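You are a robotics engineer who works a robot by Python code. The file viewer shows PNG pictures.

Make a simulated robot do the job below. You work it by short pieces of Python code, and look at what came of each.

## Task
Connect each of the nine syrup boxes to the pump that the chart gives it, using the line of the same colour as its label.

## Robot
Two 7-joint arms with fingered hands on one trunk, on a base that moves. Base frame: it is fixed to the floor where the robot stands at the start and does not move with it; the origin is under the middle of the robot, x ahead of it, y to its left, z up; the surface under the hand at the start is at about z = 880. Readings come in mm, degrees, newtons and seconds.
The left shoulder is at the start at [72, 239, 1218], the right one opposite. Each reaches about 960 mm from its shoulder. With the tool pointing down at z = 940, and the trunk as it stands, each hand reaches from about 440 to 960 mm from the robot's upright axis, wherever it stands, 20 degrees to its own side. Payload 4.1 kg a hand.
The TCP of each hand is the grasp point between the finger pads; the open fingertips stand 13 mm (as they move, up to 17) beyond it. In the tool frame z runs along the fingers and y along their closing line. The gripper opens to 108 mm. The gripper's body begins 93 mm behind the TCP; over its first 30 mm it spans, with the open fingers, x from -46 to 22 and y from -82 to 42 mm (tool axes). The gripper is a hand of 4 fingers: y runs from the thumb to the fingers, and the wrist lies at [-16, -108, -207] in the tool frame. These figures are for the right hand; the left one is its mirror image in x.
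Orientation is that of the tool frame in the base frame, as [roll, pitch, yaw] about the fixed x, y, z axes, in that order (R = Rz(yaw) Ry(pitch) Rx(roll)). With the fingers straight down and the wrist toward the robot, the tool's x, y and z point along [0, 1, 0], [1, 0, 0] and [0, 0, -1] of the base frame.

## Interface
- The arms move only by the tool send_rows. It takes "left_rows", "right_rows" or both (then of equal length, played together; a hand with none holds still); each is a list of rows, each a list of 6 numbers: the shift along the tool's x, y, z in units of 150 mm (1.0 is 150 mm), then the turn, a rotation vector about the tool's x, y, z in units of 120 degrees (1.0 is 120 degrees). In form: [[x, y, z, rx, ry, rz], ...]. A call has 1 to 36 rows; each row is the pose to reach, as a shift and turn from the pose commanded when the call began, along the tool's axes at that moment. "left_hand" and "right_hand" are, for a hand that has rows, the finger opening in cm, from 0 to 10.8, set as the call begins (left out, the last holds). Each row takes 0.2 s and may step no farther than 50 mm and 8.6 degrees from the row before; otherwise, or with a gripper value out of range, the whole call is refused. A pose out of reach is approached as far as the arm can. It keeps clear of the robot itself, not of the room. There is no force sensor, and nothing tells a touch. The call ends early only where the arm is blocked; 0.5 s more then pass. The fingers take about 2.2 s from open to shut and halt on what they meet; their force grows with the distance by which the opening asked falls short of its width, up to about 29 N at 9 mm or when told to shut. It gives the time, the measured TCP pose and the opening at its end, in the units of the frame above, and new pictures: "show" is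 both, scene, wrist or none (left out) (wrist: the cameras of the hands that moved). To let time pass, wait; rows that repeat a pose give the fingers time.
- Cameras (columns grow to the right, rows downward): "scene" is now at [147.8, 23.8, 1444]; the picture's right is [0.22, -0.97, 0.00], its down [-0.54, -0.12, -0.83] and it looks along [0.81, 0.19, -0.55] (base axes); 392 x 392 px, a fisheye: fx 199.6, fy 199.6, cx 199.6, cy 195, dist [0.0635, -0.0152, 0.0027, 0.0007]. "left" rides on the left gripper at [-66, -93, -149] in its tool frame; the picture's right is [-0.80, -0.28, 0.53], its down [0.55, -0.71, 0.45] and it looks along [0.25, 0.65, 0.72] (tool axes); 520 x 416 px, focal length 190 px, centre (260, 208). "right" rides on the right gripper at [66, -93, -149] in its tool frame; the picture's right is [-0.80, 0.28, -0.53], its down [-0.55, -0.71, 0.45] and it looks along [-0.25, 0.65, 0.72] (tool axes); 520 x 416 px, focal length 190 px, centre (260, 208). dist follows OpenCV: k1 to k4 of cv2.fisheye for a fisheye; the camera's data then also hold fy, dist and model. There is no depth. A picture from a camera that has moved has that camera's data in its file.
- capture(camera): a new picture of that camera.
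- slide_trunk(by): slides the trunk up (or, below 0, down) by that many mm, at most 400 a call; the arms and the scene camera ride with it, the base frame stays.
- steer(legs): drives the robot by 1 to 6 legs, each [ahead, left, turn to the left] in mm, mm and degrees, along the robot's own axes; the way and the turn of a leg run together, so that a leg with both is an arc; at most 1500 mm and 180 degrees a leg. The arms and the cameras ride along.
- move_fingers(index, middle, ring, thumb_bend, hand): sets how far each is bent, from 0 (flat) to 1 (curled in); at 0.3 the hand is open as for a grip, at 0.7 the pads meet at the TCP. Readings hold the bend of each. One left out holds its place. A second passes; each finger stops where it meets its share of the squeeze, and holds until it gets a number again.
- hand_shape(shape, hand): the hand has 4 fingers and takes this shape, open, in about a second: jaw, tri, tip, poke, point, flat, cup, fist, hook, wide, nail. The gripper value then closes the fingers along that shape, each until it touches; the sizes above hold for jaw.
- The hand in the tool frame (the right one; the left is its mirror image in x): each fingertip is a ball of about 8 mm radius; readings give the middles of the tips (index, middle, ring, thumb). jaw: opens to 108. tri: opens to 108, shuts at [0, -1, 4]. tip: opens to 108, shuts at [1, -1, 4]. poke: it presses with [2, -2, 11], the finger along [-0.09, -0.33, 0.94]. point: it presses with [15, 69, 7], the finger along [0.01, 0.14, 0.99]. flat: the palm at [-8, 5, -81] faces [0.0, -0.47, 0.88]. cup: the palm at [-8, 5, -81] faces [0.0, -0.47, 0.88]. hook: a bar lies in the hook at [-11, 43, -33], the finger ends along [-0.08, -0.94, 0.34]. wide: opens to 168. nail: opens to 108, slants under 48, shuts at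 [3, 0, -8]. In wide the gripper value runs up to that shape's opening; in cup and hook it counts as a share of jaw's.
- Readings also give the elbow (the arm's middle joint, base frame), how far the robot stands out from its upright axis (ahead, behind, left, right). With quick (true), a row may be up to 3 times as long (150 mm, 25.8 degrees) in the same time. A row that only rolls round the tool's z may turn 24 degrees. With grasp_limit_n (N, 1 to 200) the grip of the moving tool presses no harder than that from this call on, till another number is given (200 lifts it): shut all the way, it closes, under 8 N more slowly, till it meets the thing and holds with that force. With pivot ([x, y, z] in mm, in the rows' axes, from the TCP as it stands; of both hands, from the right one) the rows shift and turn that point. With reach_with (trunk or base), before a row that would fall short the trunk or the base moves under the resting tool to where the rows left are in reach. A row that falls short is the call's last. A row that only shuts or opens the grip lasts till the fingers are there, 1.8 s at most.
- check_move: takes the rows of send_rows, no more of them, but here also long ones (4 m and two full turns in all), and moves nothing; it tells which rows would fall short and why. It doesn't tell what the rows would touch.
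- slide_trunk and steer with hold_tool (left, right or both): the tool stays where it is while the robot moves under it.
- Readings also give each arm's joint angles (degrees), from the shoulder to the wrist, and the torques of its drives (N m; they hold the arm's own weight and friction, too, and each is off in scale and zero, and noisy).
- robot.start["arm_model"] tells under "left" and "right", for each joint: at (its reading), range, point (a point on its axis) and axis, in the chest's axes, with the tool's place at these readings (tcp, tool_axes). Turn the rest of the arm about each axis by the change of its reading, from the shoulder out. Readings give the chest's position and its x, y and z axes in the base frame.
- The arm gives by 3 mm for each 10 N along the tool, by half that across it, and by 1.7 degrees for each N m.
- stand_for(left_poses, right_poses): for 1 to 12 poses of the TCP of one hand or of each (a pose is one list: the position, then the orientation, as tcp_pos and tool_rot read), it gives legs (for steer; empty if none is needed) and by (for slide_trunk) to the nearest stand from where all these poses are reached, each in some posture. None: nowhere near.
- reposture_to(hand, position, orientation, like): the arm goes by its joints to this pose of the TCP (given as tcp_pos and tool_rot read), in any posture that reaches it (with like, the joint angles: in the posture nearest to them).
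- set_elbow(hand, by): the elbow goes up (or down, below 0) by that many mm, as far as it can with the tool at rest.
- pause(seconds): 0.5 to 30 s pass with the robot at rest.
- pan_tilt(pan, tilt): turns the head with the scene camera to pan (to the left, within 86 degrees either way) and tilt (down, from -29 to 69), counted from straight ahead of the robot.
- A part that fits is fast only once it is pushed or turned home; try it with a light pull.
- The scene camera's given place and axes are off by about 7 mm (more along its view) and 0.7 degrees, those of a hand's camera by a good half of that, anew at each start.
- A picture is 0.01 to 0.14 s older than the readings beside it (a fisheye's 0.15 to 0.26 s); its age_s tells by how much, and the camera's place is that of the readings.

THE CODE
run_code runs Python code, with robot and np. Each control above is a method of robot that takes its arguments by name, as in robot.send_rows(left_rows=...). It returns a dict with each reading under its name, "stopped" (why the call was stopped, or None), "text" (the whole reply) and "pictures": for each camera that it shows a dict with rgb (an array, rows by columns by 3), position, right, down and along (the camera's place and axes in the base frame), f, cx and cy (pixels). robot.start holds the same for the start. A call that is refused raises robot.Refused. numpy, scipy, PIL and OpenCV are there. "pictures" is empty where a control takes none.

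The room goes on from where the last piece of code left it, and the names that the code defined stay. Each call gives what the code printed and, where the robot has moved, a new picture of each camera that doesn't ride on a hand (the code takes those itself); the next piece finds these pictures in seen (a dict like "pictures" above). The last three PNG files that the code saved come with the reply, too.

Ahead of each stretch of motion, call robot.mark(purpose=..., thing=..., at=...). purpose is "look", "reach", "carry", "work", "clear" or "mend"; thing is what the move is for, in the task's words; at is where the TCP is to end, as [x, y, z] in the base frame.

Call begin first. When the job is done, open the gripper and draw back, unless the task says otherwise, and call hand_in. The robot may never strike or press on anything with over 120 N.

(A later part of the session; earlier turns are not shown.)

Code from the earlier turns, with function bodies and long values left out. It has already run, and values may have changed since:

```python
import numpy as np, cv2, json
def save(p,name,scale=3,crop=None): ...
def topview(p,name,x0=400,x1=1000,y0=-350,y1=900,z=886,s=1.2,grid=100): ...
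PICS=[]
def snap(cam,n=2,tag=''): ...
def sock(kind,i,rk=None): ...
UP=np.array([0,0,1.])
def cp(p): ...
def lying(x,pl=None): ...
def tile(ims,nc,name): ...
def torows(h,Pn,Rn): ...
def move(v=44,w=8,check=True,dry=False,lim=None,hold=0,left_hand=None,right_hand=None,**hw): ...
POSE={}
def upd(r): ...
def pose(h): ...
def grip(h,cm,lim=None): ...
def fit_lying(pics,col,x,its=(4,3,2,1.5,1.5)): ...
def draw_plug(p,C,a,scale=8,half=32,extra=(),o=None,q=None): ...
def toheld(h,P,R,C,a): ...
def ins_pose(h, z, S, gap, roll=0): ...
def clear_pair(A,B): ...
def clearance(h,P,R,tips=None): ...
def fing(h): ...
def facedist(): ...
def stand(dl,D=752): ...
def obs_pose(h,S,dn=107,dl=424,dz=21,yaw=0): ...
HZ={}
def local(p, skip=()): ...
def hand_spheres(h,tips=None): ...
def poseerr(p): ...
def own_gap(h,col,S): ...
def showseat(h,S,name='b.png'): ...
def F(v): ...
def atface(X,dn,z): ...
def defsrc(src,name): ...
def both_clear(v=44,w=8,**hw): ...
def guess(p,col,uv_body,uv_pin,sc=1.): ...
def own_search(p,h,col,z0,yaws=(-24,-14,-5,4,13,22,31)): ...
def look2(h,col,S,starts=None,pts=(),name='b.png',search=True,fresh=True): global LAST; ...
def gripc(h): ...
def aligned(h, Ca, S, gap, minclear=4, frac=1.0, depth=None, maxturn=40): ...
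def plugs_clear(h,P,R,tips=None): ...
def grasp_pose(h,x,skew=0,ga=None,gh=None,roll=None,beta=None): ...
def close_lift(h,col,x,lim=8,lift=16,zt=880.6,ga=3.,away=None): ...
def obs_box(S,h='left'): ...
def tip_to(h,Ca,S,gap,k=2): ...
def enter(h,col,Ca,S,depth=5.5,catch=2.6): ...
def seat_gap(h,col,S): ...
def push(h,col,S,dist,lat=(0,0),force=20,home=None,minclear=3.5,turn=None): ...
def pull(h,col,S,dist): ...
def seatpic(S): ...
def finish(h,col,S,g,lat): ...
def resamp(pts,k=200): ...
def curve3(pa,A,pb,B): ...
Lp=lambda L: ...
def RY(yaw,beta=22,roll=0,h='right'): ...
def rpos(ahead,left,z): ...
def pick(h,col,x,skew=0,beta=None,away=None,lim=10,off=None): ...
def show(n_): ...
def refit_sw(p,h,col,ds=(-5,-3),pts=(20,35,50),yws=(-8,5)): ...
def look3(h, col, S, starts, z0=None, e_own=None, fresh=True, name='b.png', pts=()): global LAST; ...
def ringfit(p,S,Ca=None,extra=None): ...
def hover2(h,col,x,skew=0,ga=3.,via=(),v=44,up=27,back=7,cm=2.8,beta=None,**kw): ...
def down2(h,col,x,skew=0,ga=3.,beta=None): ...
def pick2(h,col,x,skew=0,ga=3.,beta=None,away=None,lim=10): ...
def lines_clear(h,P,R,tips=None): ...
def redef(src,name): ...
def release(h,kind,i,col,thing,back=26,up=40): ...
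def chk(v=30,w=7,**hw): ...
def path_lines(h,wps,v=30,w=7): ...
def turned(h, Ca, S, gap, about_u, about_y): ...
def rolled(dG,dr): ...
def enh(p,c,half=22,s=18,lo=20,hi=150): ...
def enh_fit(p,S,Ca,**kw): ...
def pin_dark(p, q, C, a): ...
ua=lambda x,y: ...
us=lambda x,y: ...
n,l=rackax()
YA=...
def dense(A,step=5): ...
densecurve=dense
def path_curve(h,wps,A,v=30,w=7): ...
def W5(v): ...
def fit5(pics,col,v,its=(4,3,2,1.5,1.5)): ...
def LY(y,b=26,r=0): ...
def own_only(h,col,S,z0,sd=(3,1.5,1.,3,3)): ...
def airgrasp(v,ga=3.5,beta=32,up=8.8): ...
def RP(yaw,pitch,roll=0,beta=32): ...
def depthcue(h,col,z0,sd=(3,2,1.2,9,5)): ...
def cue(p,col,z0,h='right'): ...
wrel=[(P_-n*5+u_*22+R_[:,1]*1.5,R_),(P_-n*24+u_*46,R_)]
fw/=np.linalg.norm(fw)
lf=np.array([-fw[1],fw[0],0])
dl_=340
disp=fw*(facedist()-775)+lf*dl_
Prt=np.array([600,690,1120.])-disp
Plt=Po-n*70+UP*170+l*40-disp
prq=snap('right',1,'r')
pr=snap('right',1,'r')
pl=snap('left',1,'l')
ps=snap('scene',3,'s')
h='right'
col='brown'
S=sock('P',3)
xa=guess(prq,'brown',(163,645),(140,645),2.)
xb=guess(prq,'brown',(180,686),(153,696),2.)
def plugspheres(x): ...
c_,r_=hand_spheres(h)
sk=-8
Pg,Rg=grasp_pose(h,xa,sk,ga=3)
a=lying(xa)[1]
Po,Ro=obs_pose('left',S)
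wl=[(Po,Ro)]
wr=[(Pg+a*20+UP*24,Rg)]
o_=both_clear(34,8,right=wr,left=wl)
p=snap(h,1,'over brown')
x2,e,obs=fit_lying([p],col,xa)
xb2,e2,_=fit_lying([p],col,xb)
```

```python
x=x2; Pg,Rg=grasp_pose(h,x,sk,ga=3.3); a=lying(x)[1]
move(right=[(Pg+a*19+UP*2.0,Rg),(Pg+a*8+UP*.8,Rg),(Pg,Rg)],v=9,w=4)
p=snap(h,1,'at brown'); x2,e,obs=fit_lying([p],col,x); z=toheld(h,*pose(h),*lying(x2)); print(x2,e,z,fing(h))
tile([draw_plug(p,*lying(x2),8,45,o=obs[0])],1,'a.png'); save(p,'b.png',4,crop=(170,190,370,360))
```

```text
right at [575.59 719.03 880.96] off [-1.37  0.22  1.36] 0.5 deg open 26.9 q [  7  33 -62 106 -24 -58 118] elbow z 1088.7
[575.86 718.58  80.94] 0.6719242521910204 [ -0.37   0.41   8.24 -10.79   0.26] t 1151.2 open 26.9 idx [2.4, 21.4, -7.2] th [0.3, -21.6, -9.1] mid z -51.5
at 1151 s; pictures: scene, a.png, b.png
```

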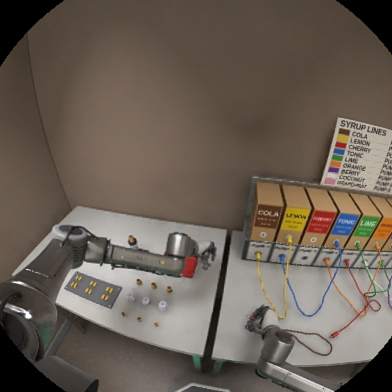

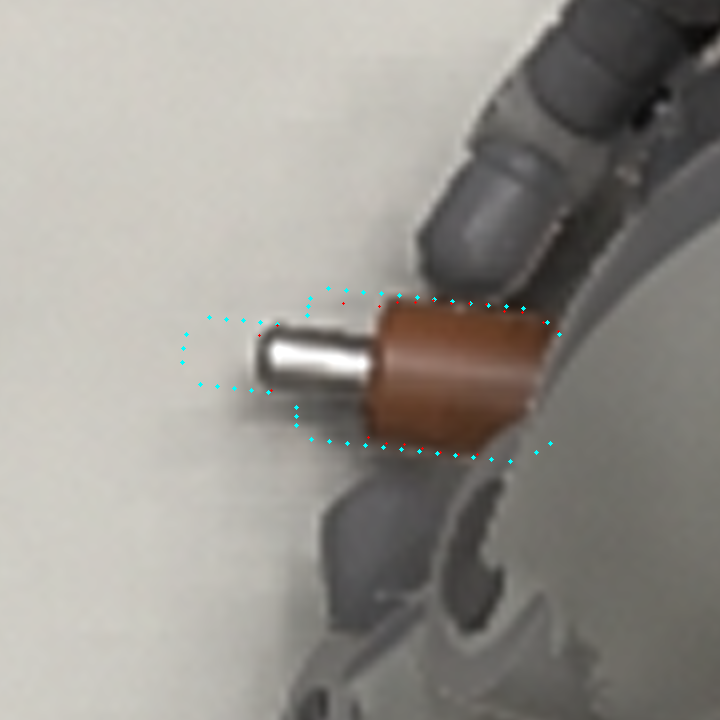

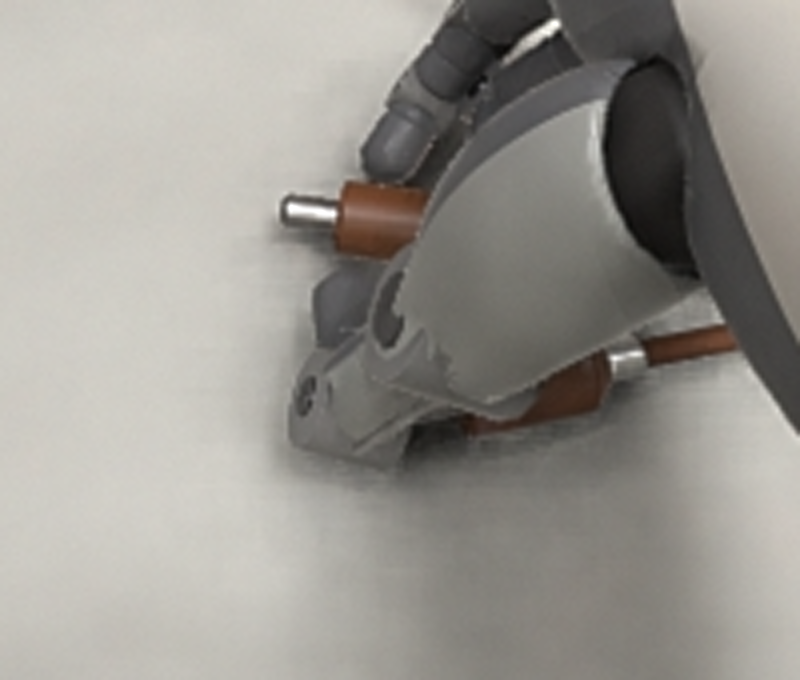

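```python
x2,e,obs=fit_lying([p],col,x2-np.r_[a[:2]*9,0]); z=toheld(h,*pose(h),*lying(x2)); print(x2,e,z)
x=x2; sk=-3; Pg,Rg=grasp_pose(h,x,sk,ga=3.3); a=lying(x)[1]; P_,R_=pose(h)
move(right=[(P_*.6+Pg*.4+UP*3.5,Rg),(Pg+UP*2.5,Rg),(Pg,Rg)],v=7,w=4)
p=snap(h,1,'at brown'); x2,e,obs=fit_lying([p],col,x,its=(6,5,4,3,2,1.5,1.5)); z=toheld(h,*pose(h),*lying(x2)); print(x2,e,z,fing(h))
tile([draw_plug(p,*lying(x2),8,45,o=obs[0])],1,'a.png'); save(p,'b.png',4,crop=(170,190,370,360))
```

```text
[574.26 710.2   79.48] 0.44545346611634273 [-8.79  1.75  8.2  -9.33  0.25]
right at [574.41 707.42 879.72] off [0.62 0.49 0.12] 0.4 deg open 28.0 q [  8  37 -62 107 -21 -51 115] elbow z 1106.8
[577.9  710.46  77.69] 0.5931094545774825 [ 3.78  2.72  9.46 -0.84 -0.17] t 1152.6 open 28.0 idx [2.4, 21.4, -7.2] th [0.3, -21.6, -9.1] mid z -51.5
at 1153 s; pictures: scene, a.png, b.png
```

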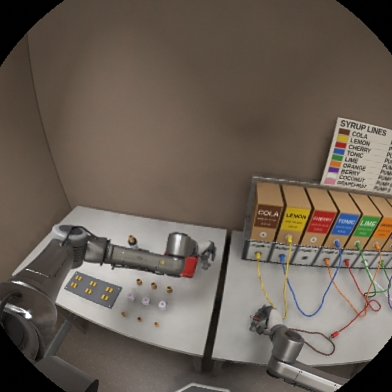

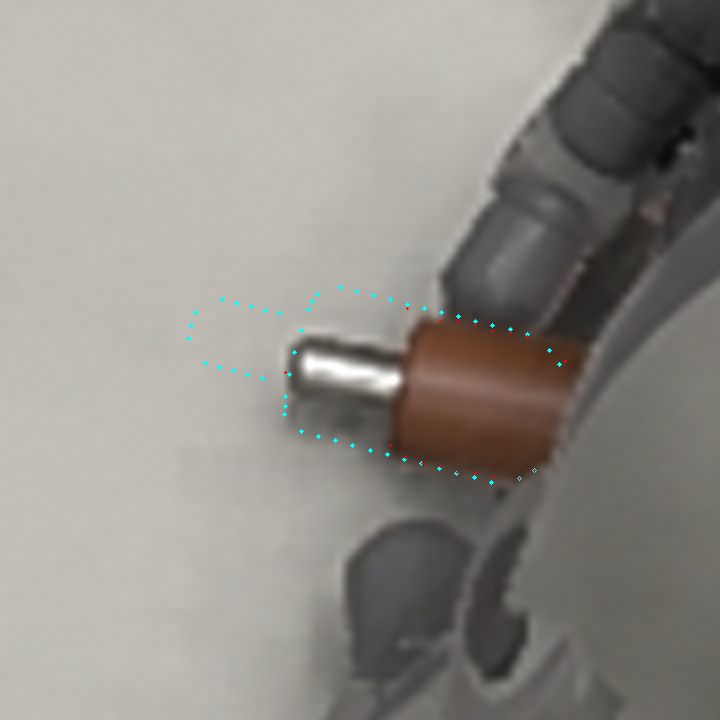

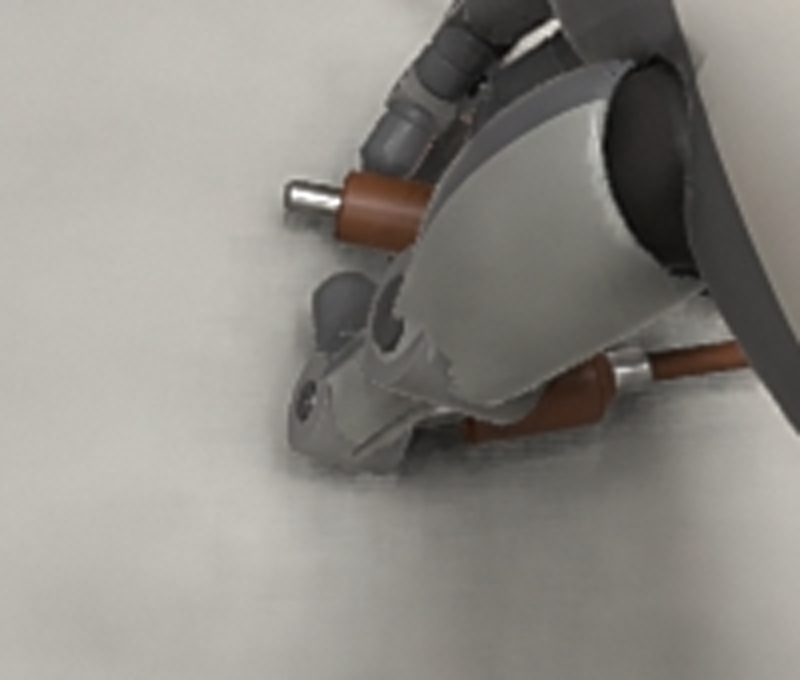

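```python
x2,e,obs=fit_lying([p],col,x2-np.r_[a[:2]*13,0]); z=toheld(h,*pose(h),*lying(x2)); print(x2,e,z)
P_,R_=pose(h); Pd=P_+R_@np.array([0,2.5,0])-lying(x2)[1]*1.5; Pd[2]=880.3
robot.mark(purpose='mend',thing="brown plug, away from its twin",at=F(Pd+[36,-8,0]))
upd(robot.send_rows(right_rows=torows(h,[Pd]*6,[R_]*6),right_hand=0,grasp_limit_n=5)); print(fing(h))
yaw2=62; R2=RY(yaw2,32); P2=Pd+np.array([38,-8,0.])
move(right=[(Pd+np.array([12,-2,4.]),RY(72,32)),(P2+UP*3-np.array([8,0,0]),R2),(P2,R2)],v=12,w=5,right_hand=0,lim=6); print(fing(h))
grip(h,2.5)
p=snap(h,1,'at brown'); P_,R_=pose(h); ah=lying([0,0,yaw2])[1]
x2,e,obs=fit_lying([p],col,np.r_[(P_-ah*8)[:2],yaw2+4]); z=toheld(h,*pose(h),*lying(x2)); print(x2,e,z)
tile([draw_plug(p,*lying(x2),8,45,o=obs[0])],1,'a.png'); save(p,'b.png',2)
```

```text
[575.69 697.95  82.3 ] 0.4353928072311365 [-8.9   3.42  9.5  -5.45 -0.16]
t 1154.3 open 13.5 idx [1.7, 14.1, -6.5] th [1.2, -15.6, -9.5] mid z -57.8
right at [613.51 699.08 880.72] off [-1.14  1.72  0.42] 0.1 deg open 14.0 q [  7  30 -58 103 -24 -61 120] elbow z 1084.1
t 1155.8 open 14.0 idx [1.5, 13.6, -8.6] th [1.2, -14.8, -9.3] mid z -57.8
right opening 27.8 tips [[0.9, 21.1, -8.1], [-8.6, -3.3, -52.1], [-26.8, -7.0, -60.0], [0.2, -20.5, -9.4]] t 1156.9
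[612.9  688.12  68.53] 0.369404236926463 [-8.84  2.86  9.37 -6.57 -0.07]
at 1157 s; pictures: scene, a.png, b.png
```

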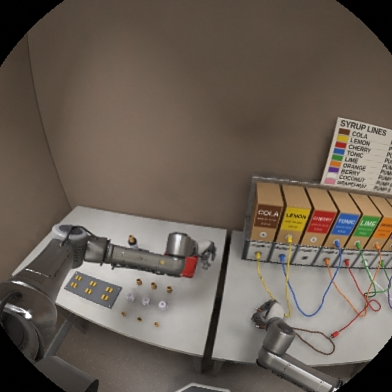

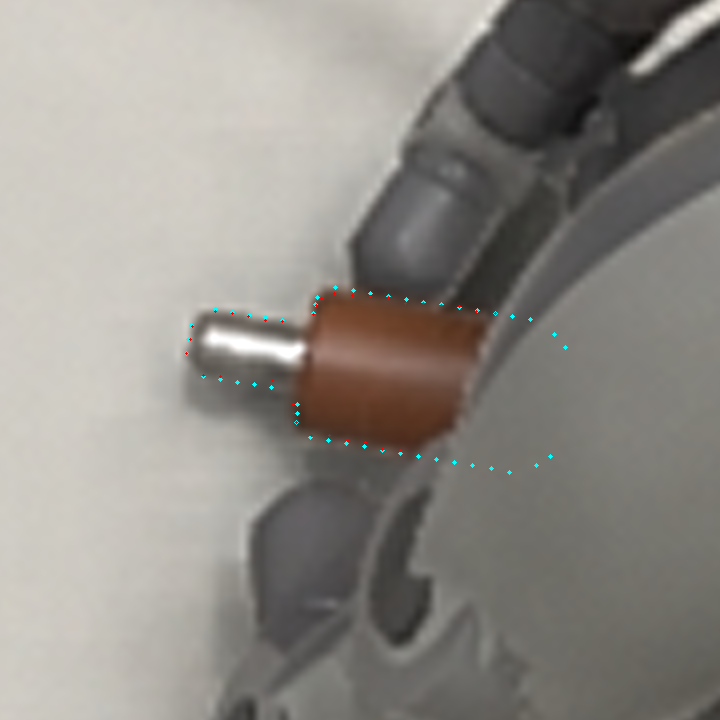

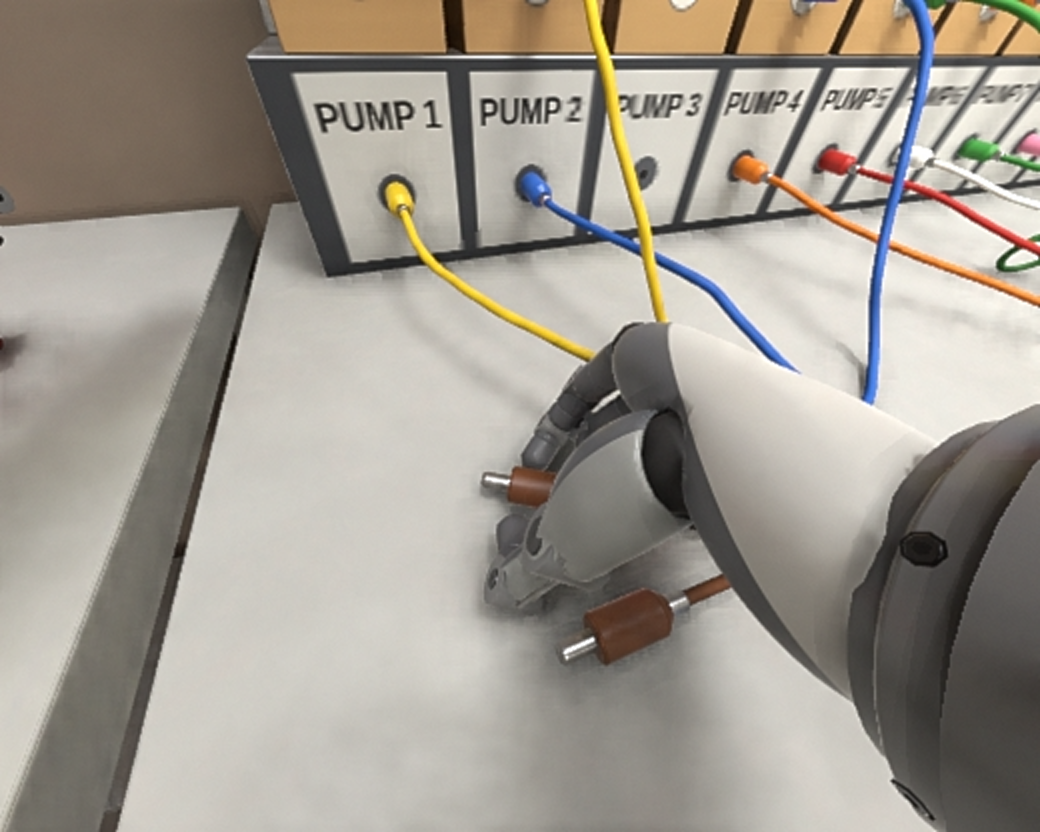

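```python
x=x2; sk=-3; Pg,Rg=grasp_pose(h,x,sk,ga=3.5)
robot.mark(purpose='reach',thing="brown line's first plug",at=F(Pg))
move(right=[(Pg+lying(x)[1]*6+UP*1.5,Rg),(Pg,Rg)],v=7,w=4)
p=snap(h,1,'at brown'); x2,e,obs=fit_lying([p],col,x); z=toheld(h,*pose(h),*lying(x2)); print(x2,e,z,fing(h)); im1=draw_plug(p,*lying(x2),8,34,o=obs[0]); ims=[]
if e<.5 and z[0]>0:
    ims=close_lift(h,col,x2,away=np.array([-8,0,0.]),lim=10,ga=3.3,lift=18,zt=880.2); cue(PICS[-2],col,HZ[h])
tile([im1]+ims,3,'a.png')
```

```text
right at [610.62 687.61 880.97] off [-1.13  2.8   1.37] 0.2 deg open 26.5 q [  8  34 -58 104 -22 -58 120] elbow z 1095.9
[611.97 682.14  67.94] 0.4246035103652599 [-4.4   3.52  8.23 -2.61 -0.08] t 1158.4 open 26.5 idx [2.3, 20.7, -6.3] th [0.3, -21.6, -9.2] mid z -50.6
at 1158 s; pictures: scene, a.png
```

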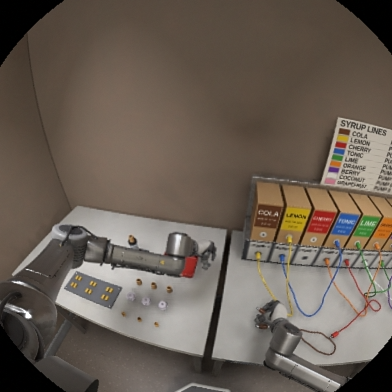

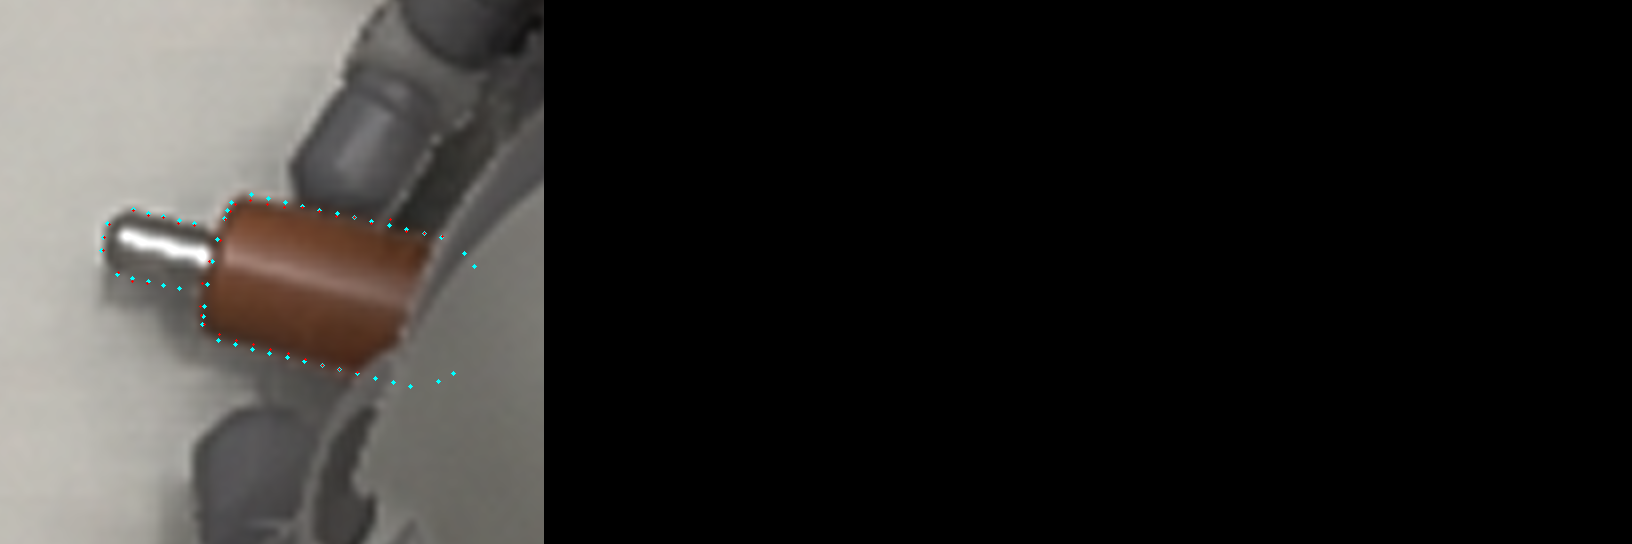

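```python
x=x2; Pg,Rg=grasp_pose(h,x,-1,ga=5.5); yv=Rg[:,1]; P_,R_=pose(h)
move(right=[(P_+yv*3+UP*2,Rg),(Pg+yv*1.5+UP*2,Rg),(Pg+yv*1.5,Rg)],v=6,w=4,right_hand=3.1)
p=snap(h,1,'at brown'); x2,e,obs=fit_lying([p],col,x); z=toheld(h,*pose(h),*lying(x2)); print(x2,e,z,fing(h)); im1=draw_plug(p,*lying(x2),8,34,o=obs[0]); ims=[]
if e<.5 and z[0]>0:
    ims=close_lift(h,col,x2,away=np.array([-8,0,0.]),lim=10,ga=3.3,lift=18,zt=880.2); cue(PICS[-2],col,HZ[h])
tile([im1]+ims,3,'a.png')
```

```text
right at [611.32 676.07 881.62] off [-0.01 -0.36  2.02] 0.4 deg open 32.3 q [  8  36 -58 105 -21 -55 119] elbow z 1102.9
[611.64 681.75  66.92] 0.5181990209699348 [ 5.37 -1.98  7.55 -0.11 -0.2 ] t 1159.7 open 32.3 idx [0.6, 22.8, -7.7] th [-1.4, -25.0, -9.2] mid z -50.6
at 1160 s; pictures: scene, a.png
```

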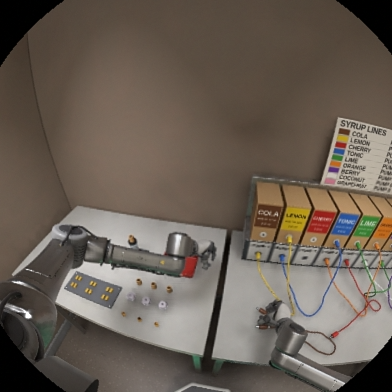

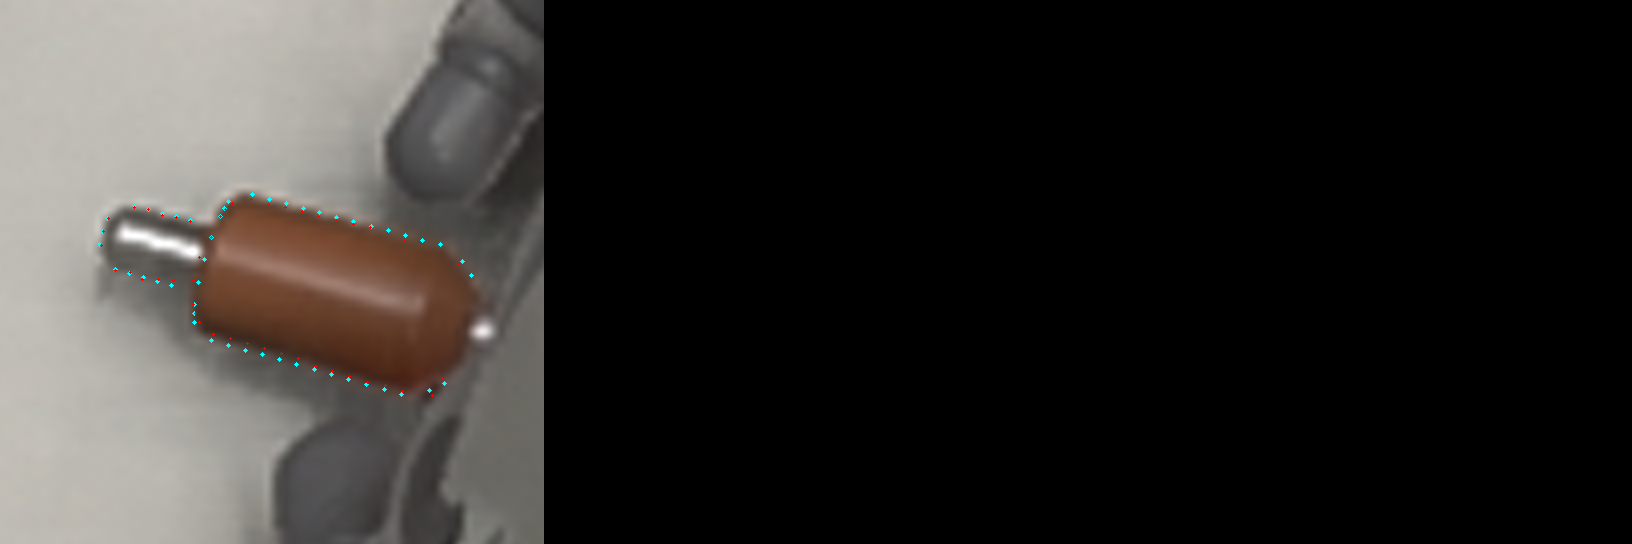

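```python
ims=close_lift(h,col,x2,away=np.array([-8,0,0.]),lim=10,ga=3.5,lift=20,zt=880.4); cue(PICS[-2],col,HZ[h]); cue(PICS[-1],col,HZ[h])
tile(ims,2,'a.png'); save(PICS[-1],'b.png',2)
```

```text
[610.92 676.86 879.01] t 1161.4 open 19.8 idx [2.0, 14.5, -8.9] th [1.9, -17.0, -10.0] mid z -62.7
lay [ 4.79 -1.3  10.18 -0.03 -0.06] gripped [ 5.67 -0.89  8.86 -1.7  -0.83] 0.46
right at [602.82 676.49 893.67] off [-0.1  -0.37 -5.34] 0.1 deg open 16.2 q [  7  36 -58 108 -20 -58 118] elbow z 1103.1
t 1163.2 open 16.2 idx [2.4, 14.2, -7.8] th [1.1, -15.9, -9.6] mid z -62.7
lifted [ 6.24  0.35  7.2  -1.27 -0.53] 0.46
771 grip brown 1161.4 [ 7.28  2.08  3.8  -1.85 -0.97] 0.37 | apart 31.5 open 19.8 | deeper 1.2
772 lifted brown 1163.2 [ 7.34  2.26  3.74 -1.76  0.74] 0.37 | apart 30.2 open 16.2 | deeper 1.2
at 1163 s; pictures: scene, a.png, b.png
```

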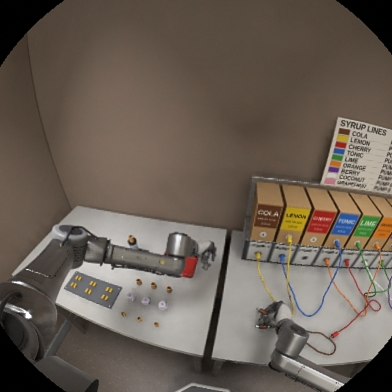

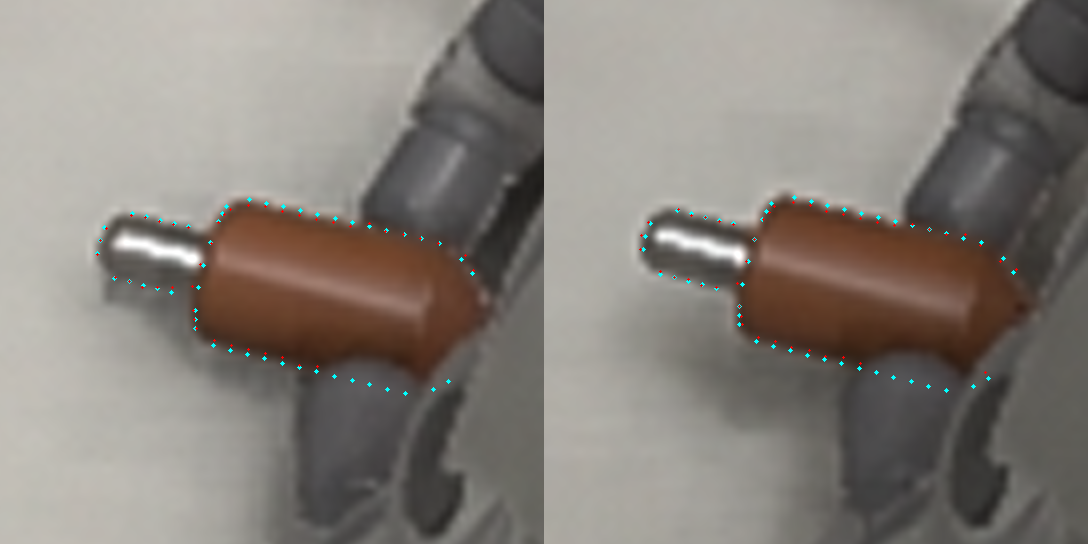

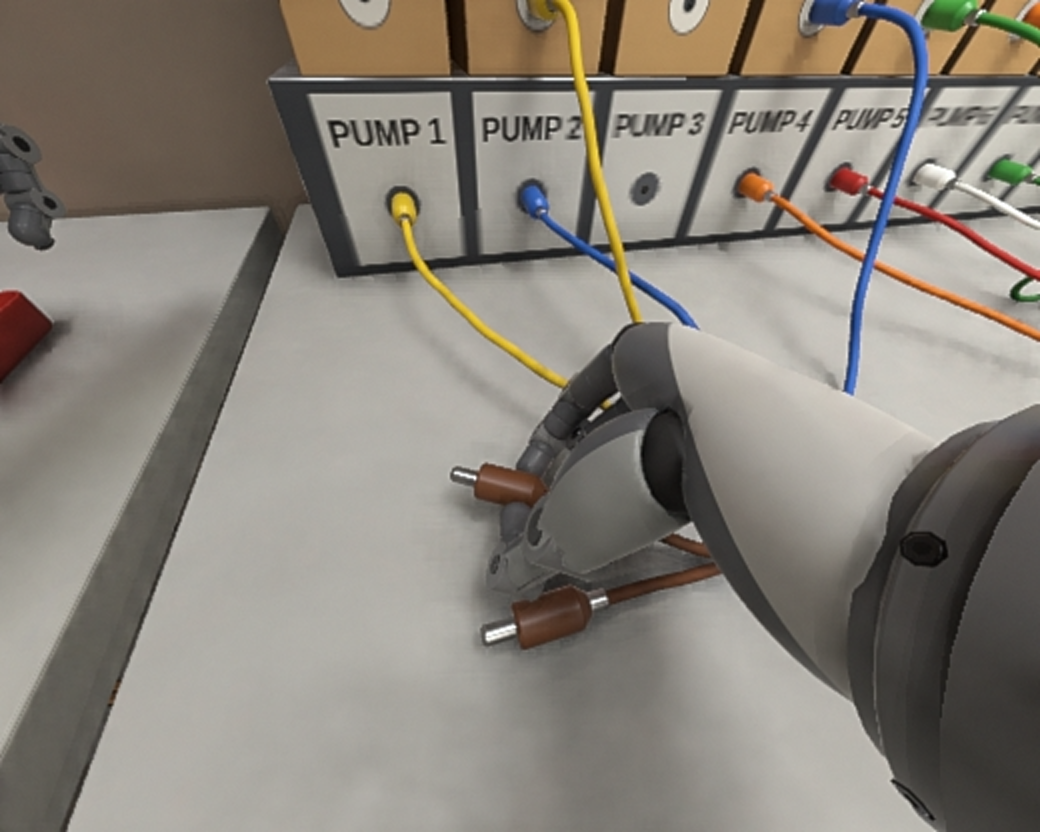

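```python
HZ[h]=np.array([5.5,-.7,9.2,-1.3,0.])
BA=np.array([[868,409,1058],[835,410,1048],[800,415,1022],[770,420,985],[745,425,945],[715,432,910],[680,440,890],[645,465,886],[632,495,900],[655,535,915],[700,560,915],[760,595,920],[820,622,935]],float)
zi=HZ[h].copy(); zi[4]=3
for roll in (4,15,25,35,45):
    Pi,Ri=ins_pose(h,zi,S,15,roll); c_,r_=hand_spheres(h); o_=[]
    for Pq in (Pi,Pi+n*30):
        o_+=[int(clear_pair((Pq+c_@Ri.T,r_),(densecurve(A__),np.full(len(densecurve(A__)),2.5)))) for A__ in (YA,BA)]
    print(roll,clearance(h,Pi+n*30,Ri),plugs_clear(h,Pi+n*30,Ri),lines_clear(h,Pi+n*30,Ri),o_)
roll=26; Pi,Ri=ins_pose(h,zi,S,15,roll)
wr=[(np.array([600,660,965.]),RY(60,32,5)),(np.array([640,570,1000.]),RY(38,32,15)),(np.array([730,515,975.]),RY(15,32,roll)),(Pi-n*45+UP*8,Ri),(Pi,Ri)]
print(chk(28,7,right=wr)); both_clear(28,7,right=wr); print(path_curve(h,wr,YA,28,7),path_curve(h,wr,BA,28,7))
```

```text
4 (np.float64(13.1), np.float64(50.0)) {'B2': 28.2} {'B2': 11.1} [34, 41, 17, 51]
15 (np.float64(13.1), np.float64(47.2)) {} {'B2': 37.8} [53, 29, 41, 41]
25 (np.float64(13.1), np.float64(44.8)) {} {} [65, 19, 63, 34]
35 (np.float64(13.1), np.float64(39.3)) {'P4': 39.3} {} [77, 12, 80, 30]
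45 (np.float64(13.1), np.float64(33.3)) {'P4': 34.6} {'P4': 32.9, 'B4': 36.5} [86, 9, 92, 23]
16 rows: every row is in reach
arms, rack, table, plugs: [[236, 234, 238, 250, 267, 286, 306, 311, 314, 319, 319, 314, 309, 306, 302, 301], [235, 237, 238, 235, 231, 226, 218, 202, 186, 169, 149, 127, 104, 79, 52, 43], [28, 54, 78, 92, 101, 109, 113, 108, 101, 93, 84, 73, 61, 52, 46, 45], [196, 197, 199, 196, 195, 196, 194, 187, 175, 160, 135, 113, 93, 76, 61, 56]]
[-3, 17, 33, 47, 62, 78, 83, 79, 73, 68, 63, 58, 60, 68, 66, 67] [78, 89, 96, 90, 82, 79, 77, 70, 68, 63, 42, 27, 22, 13, 15, 18]
at 1163 s; pictures: scene
```

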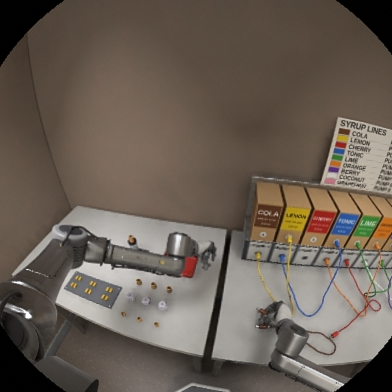

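```python
roll=14; Pi,Ri=ins_pose(h,zi,S,15,roll)
wr=[(np.array([600,660,965.]),RY(60,32,5)),(np.array([640,570,1000.]),RY(38,32,12)),(np.array([730,518,975.]),RY(15,32,roll)),(Pi-n*45+UP*8,Ri),(Pi,Ri)]
print(path_curve(h,wr,YA,28,7),path_curve(h,wr,BA,28,7))
robot.mark(purpose='carry',thing='brown line to pump 3',at=F(Pi))
move(right=wr,v=28,w=7,right_hand=0,lim=12); print(fing(h))
Ca=look2(h,col,S,starts=np.arange(-20,41,10))
save(LAST[0],'a.png',2); save(LAST[1],'c.png',2); print(HZ[h])
```

```text
[-3, 17, 33, 47, 62, 78, 83, 78, 70, 60, 53, 51, 57, 54, 53, 51] [78, 89, 96, 91, 83, 80, 77, 71, 70, 68, 50, 39, 31, 28, 27, 30]
right at [848.11 523.63 933.72] off [1.38 1.98 3.11] 0.4 deg open 13.8 q [ 30  26 -35  76   4 -82 138] elbow z 1133.2
t 1167.0 open 13.8 idx [3.1, 12.4, -8.8] th [0.6, -15.2, -8.6] mid z -62.6
own 28.3 [6.57 0.87 7.02 0.04 0.54]
rings ([0.02, -0.17, 0.03], 48) ([0.0, -0.08, -0.13], 48)
  score 62.0 [24.7 16.6] [ 6.32 -0.14  8.75 -3.52  6.7 ]
  score 61.1 [23.7 16.7] [ 6.32 -0.09  8.75 -3.49  6.68]
  score 50.1 [19.1 13.2] [ 6.68  0.49  8.26 -4.66  7.99]
pin end: gap 13.5 left 2.8 up 4.0 | yaw 1.6 pitch 4.1
[ 6.32 -0.14  8.75 -3.52  6.7 ]
at 1167 s; pictures: scene, b.png, a.png, c.png
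```

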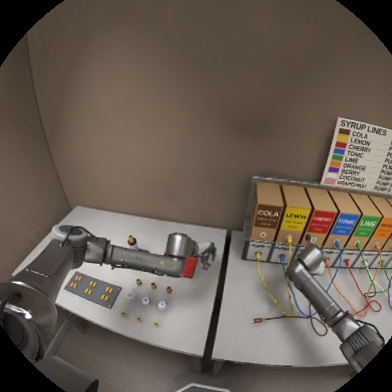

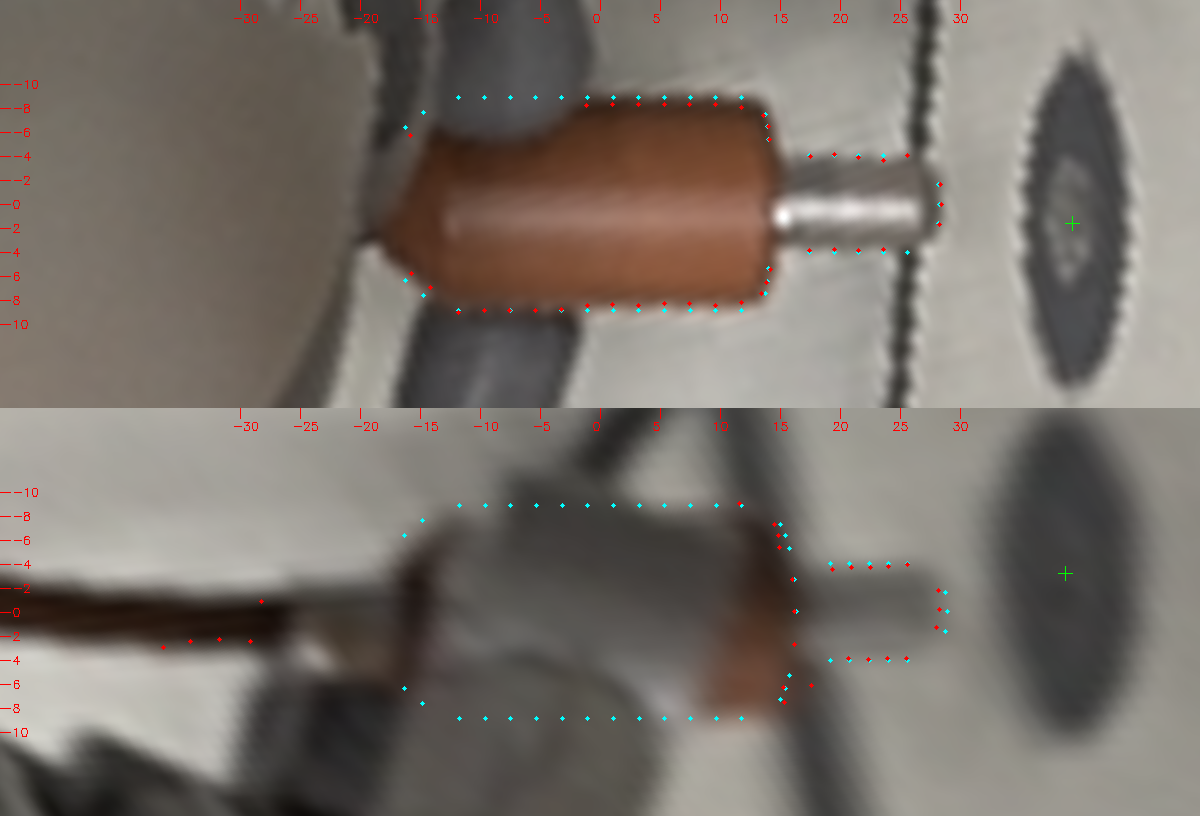

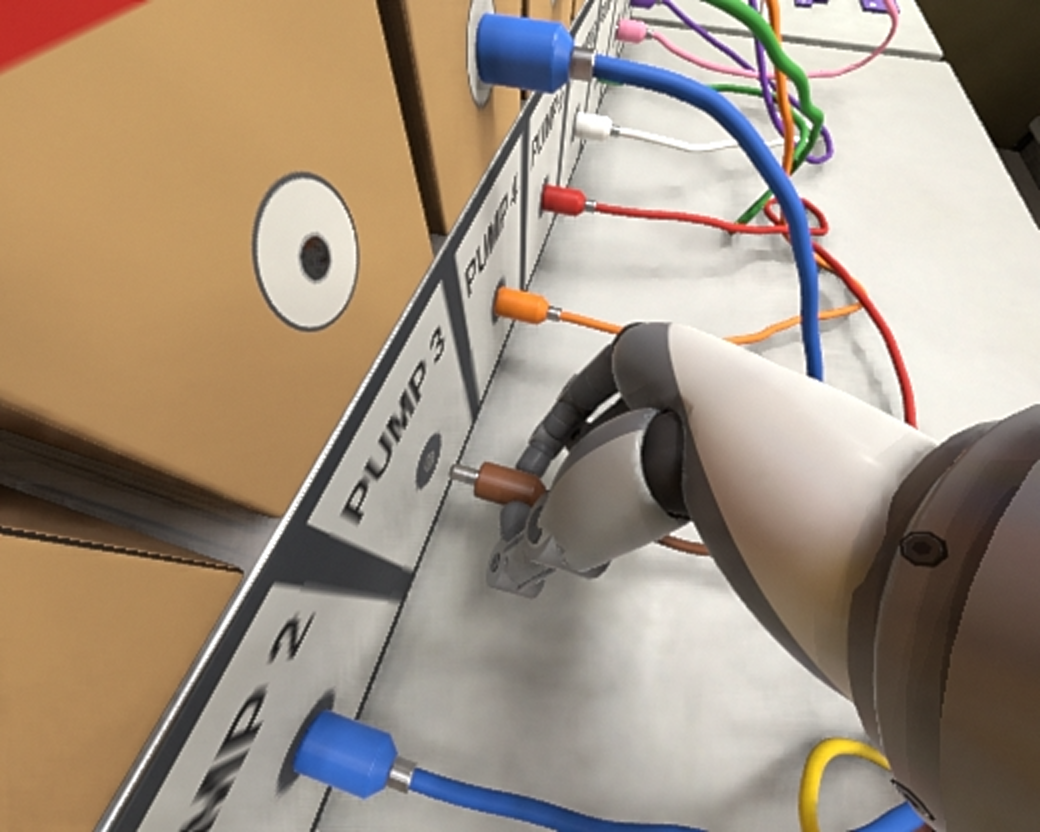

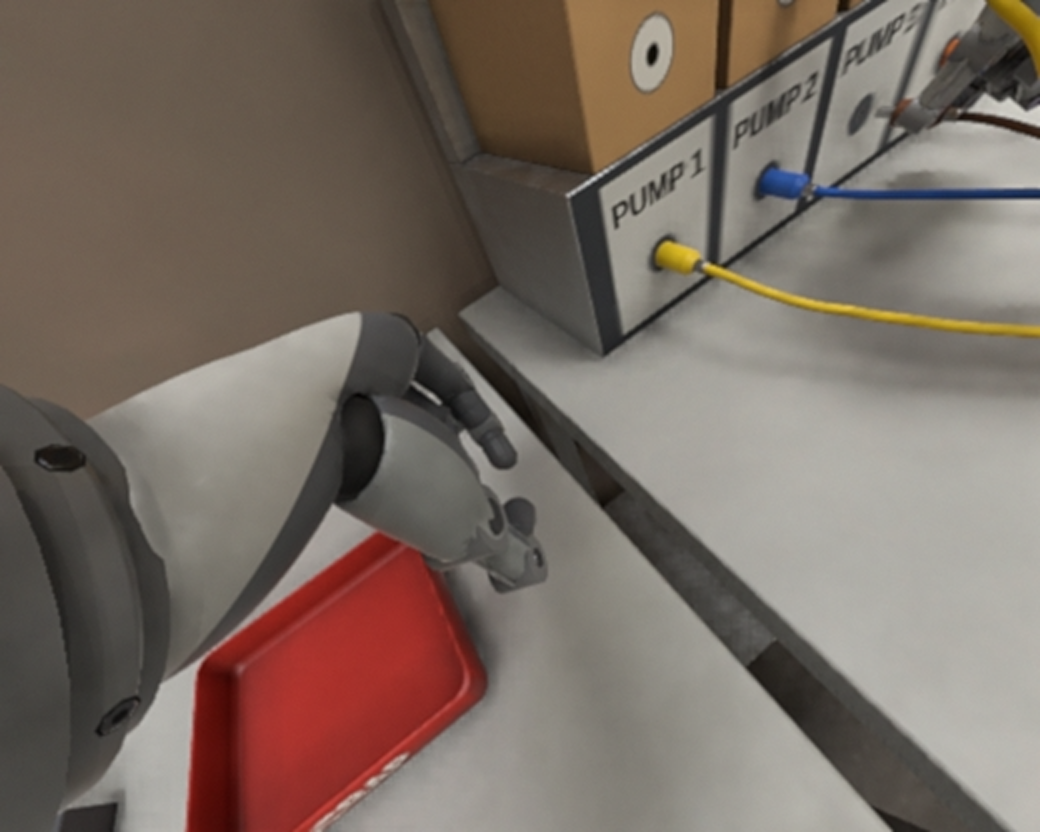

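```python
POSE[h]=poseerr(LAST[0]); Pt,Rt=aligned(h,Ca,S,gap=5,frac=.6,depth=5.5)
robot.mark(purpose="carry",thing="brown line's plug to pump 3",at=[float(v) for v in Pt])
move(right=[(Pt,Rt)],v=6,w=3)
Ca=look2(h,col,S,search=False,starts=HZ[h][4]+np.array([-4,0,4]))
```

```text
left tipped by 0.0, clearance 18.6
right at [853.67 523.04 929.9 ] off [-1.87  0.04 -0.82] 0.2 deg open 13.3 q [ 33  25 -35  72   6 -83 137] elbow z 1142.2
rings ([0.09, -0.26, 0.03], 48) ([0.07, -0.31, -0.18], 43)
  score 52.8 [24.7 11.7] [ 6.16 -0.91  9.53 -2.54  6.16]
  score 52.7 [24.8 11.7] [ 6.16 -0.91  9.53 -2.54  6.15]
  score 52.7 [24.7 11.7] [ 6.16 -0.91  9.53 -2.54  6.15]
pin end: gap 5.6 left 0.4 up -0.2 | yaw -0.1 pitch 0.7
at 1168 s; pictures: scene, b.png
```

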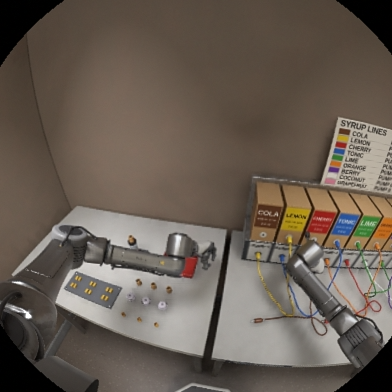

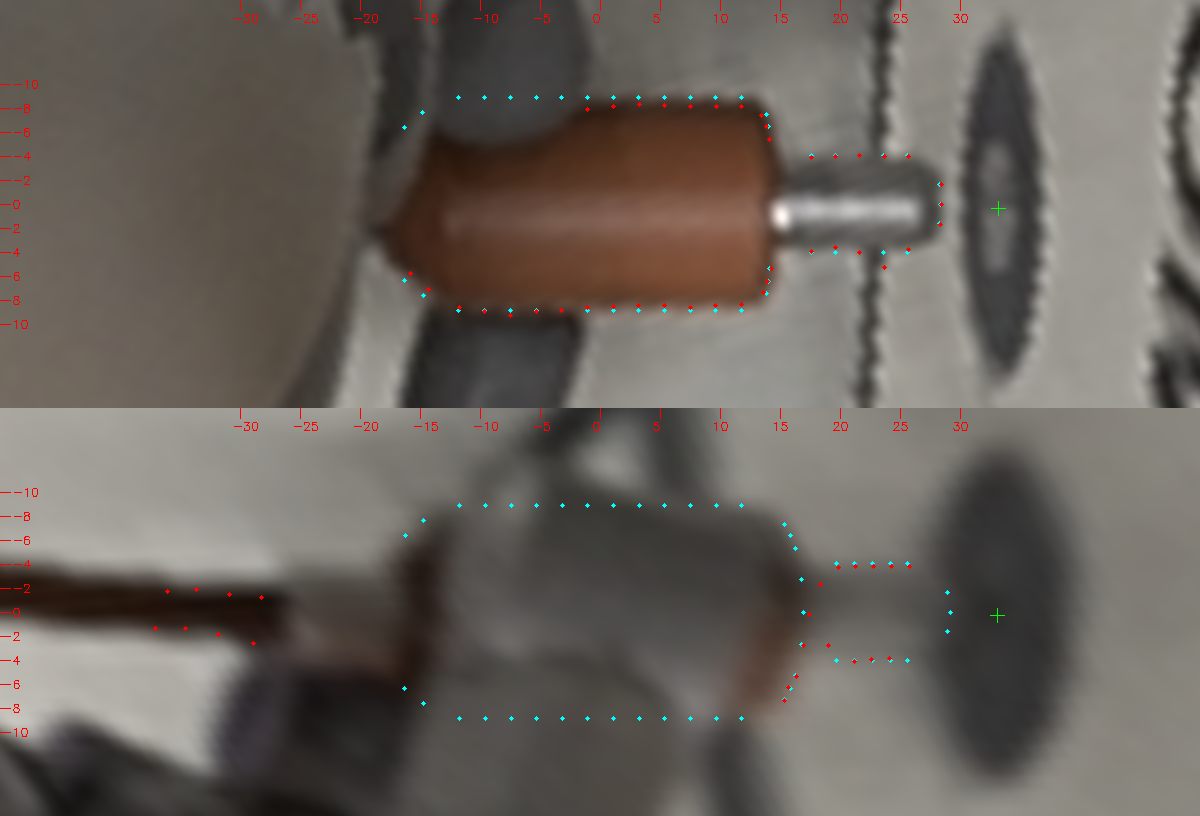

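```python
thing="brown line's plug into pump 3"
robot.mark(purpose="work",thing=thing,at=[float(v) for v in pose(h)[0]+n*20])
g,Ca,lat=enter(h,col,Ca,S)
print(g,lat)
if g<12.3:
    g,short=finish(h,col,S,g,lat)
    print(g,short)
```

```text
hand off [-1.52 -0.76  0.34] t 1169.8 open 14.1 idx [1.6, 13.1, -8.1] th [1.8, -14.4, -9.1] mid z -61.8
rings ([-0.19, 0.26, 0.06], 42) ([-0.01, -0.42, -0.15], 42)
  score 39.9 [26.   6.4] [ 6.    1.36  6.19 -0.11  0.74]
  score 38.4 [24.9  7.3] [ 6.2   1.89  5.33  0.62 -0.91]
  score 38.0 [24.9  7.4] [ 6.23  2.04  5.1   0.74 -1.2 ]
pin end: gap -4.1 left -2.1 up -5.8 | yaw -1.3 pitch -5.1
body to face 10.2 (free 8.9); grip left -1.3 up -2.6
10.232432017073638 (1.2712873677888306, 2.6285605219659374)
rings ([0.09, -0.3, 0.09], 37) ([-0.94, 0.98, -0.1], 22)
  score 33.1 [19.4  6.2] [ 5.9   2.04  5.79 -3.25  3.25]
pin end: gap -14.6 left -0.9 up -3.7 | yaw 1.2 pitch -2.0
pushed (back 0.0, turn 0.0): body to face -0.2 arm short 3.3 clear 7.9 t 1171.2 open 12.4 idx [1.6, 13.1, -8.1] th [1.4, -13.9, -9.4] mid z -62.9
rings ([0.04, -0.04, -0.01], 37) ([-0.38, 0.1, -0.2], 25)
  score 36.3 [22.2  5.3] [ 6.55  2.1   6.63 -2.11 -0.39]
pin end: gap -14.3 left -0.9 up -6.4 | yaw 1.0 pitch -5.7
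pulled: body to face 0.0 hand moved -1.0
0.006916534180380296 3.2596883661456704
at 1172 s; pictures: scene, b.png, s.png, a.png
```

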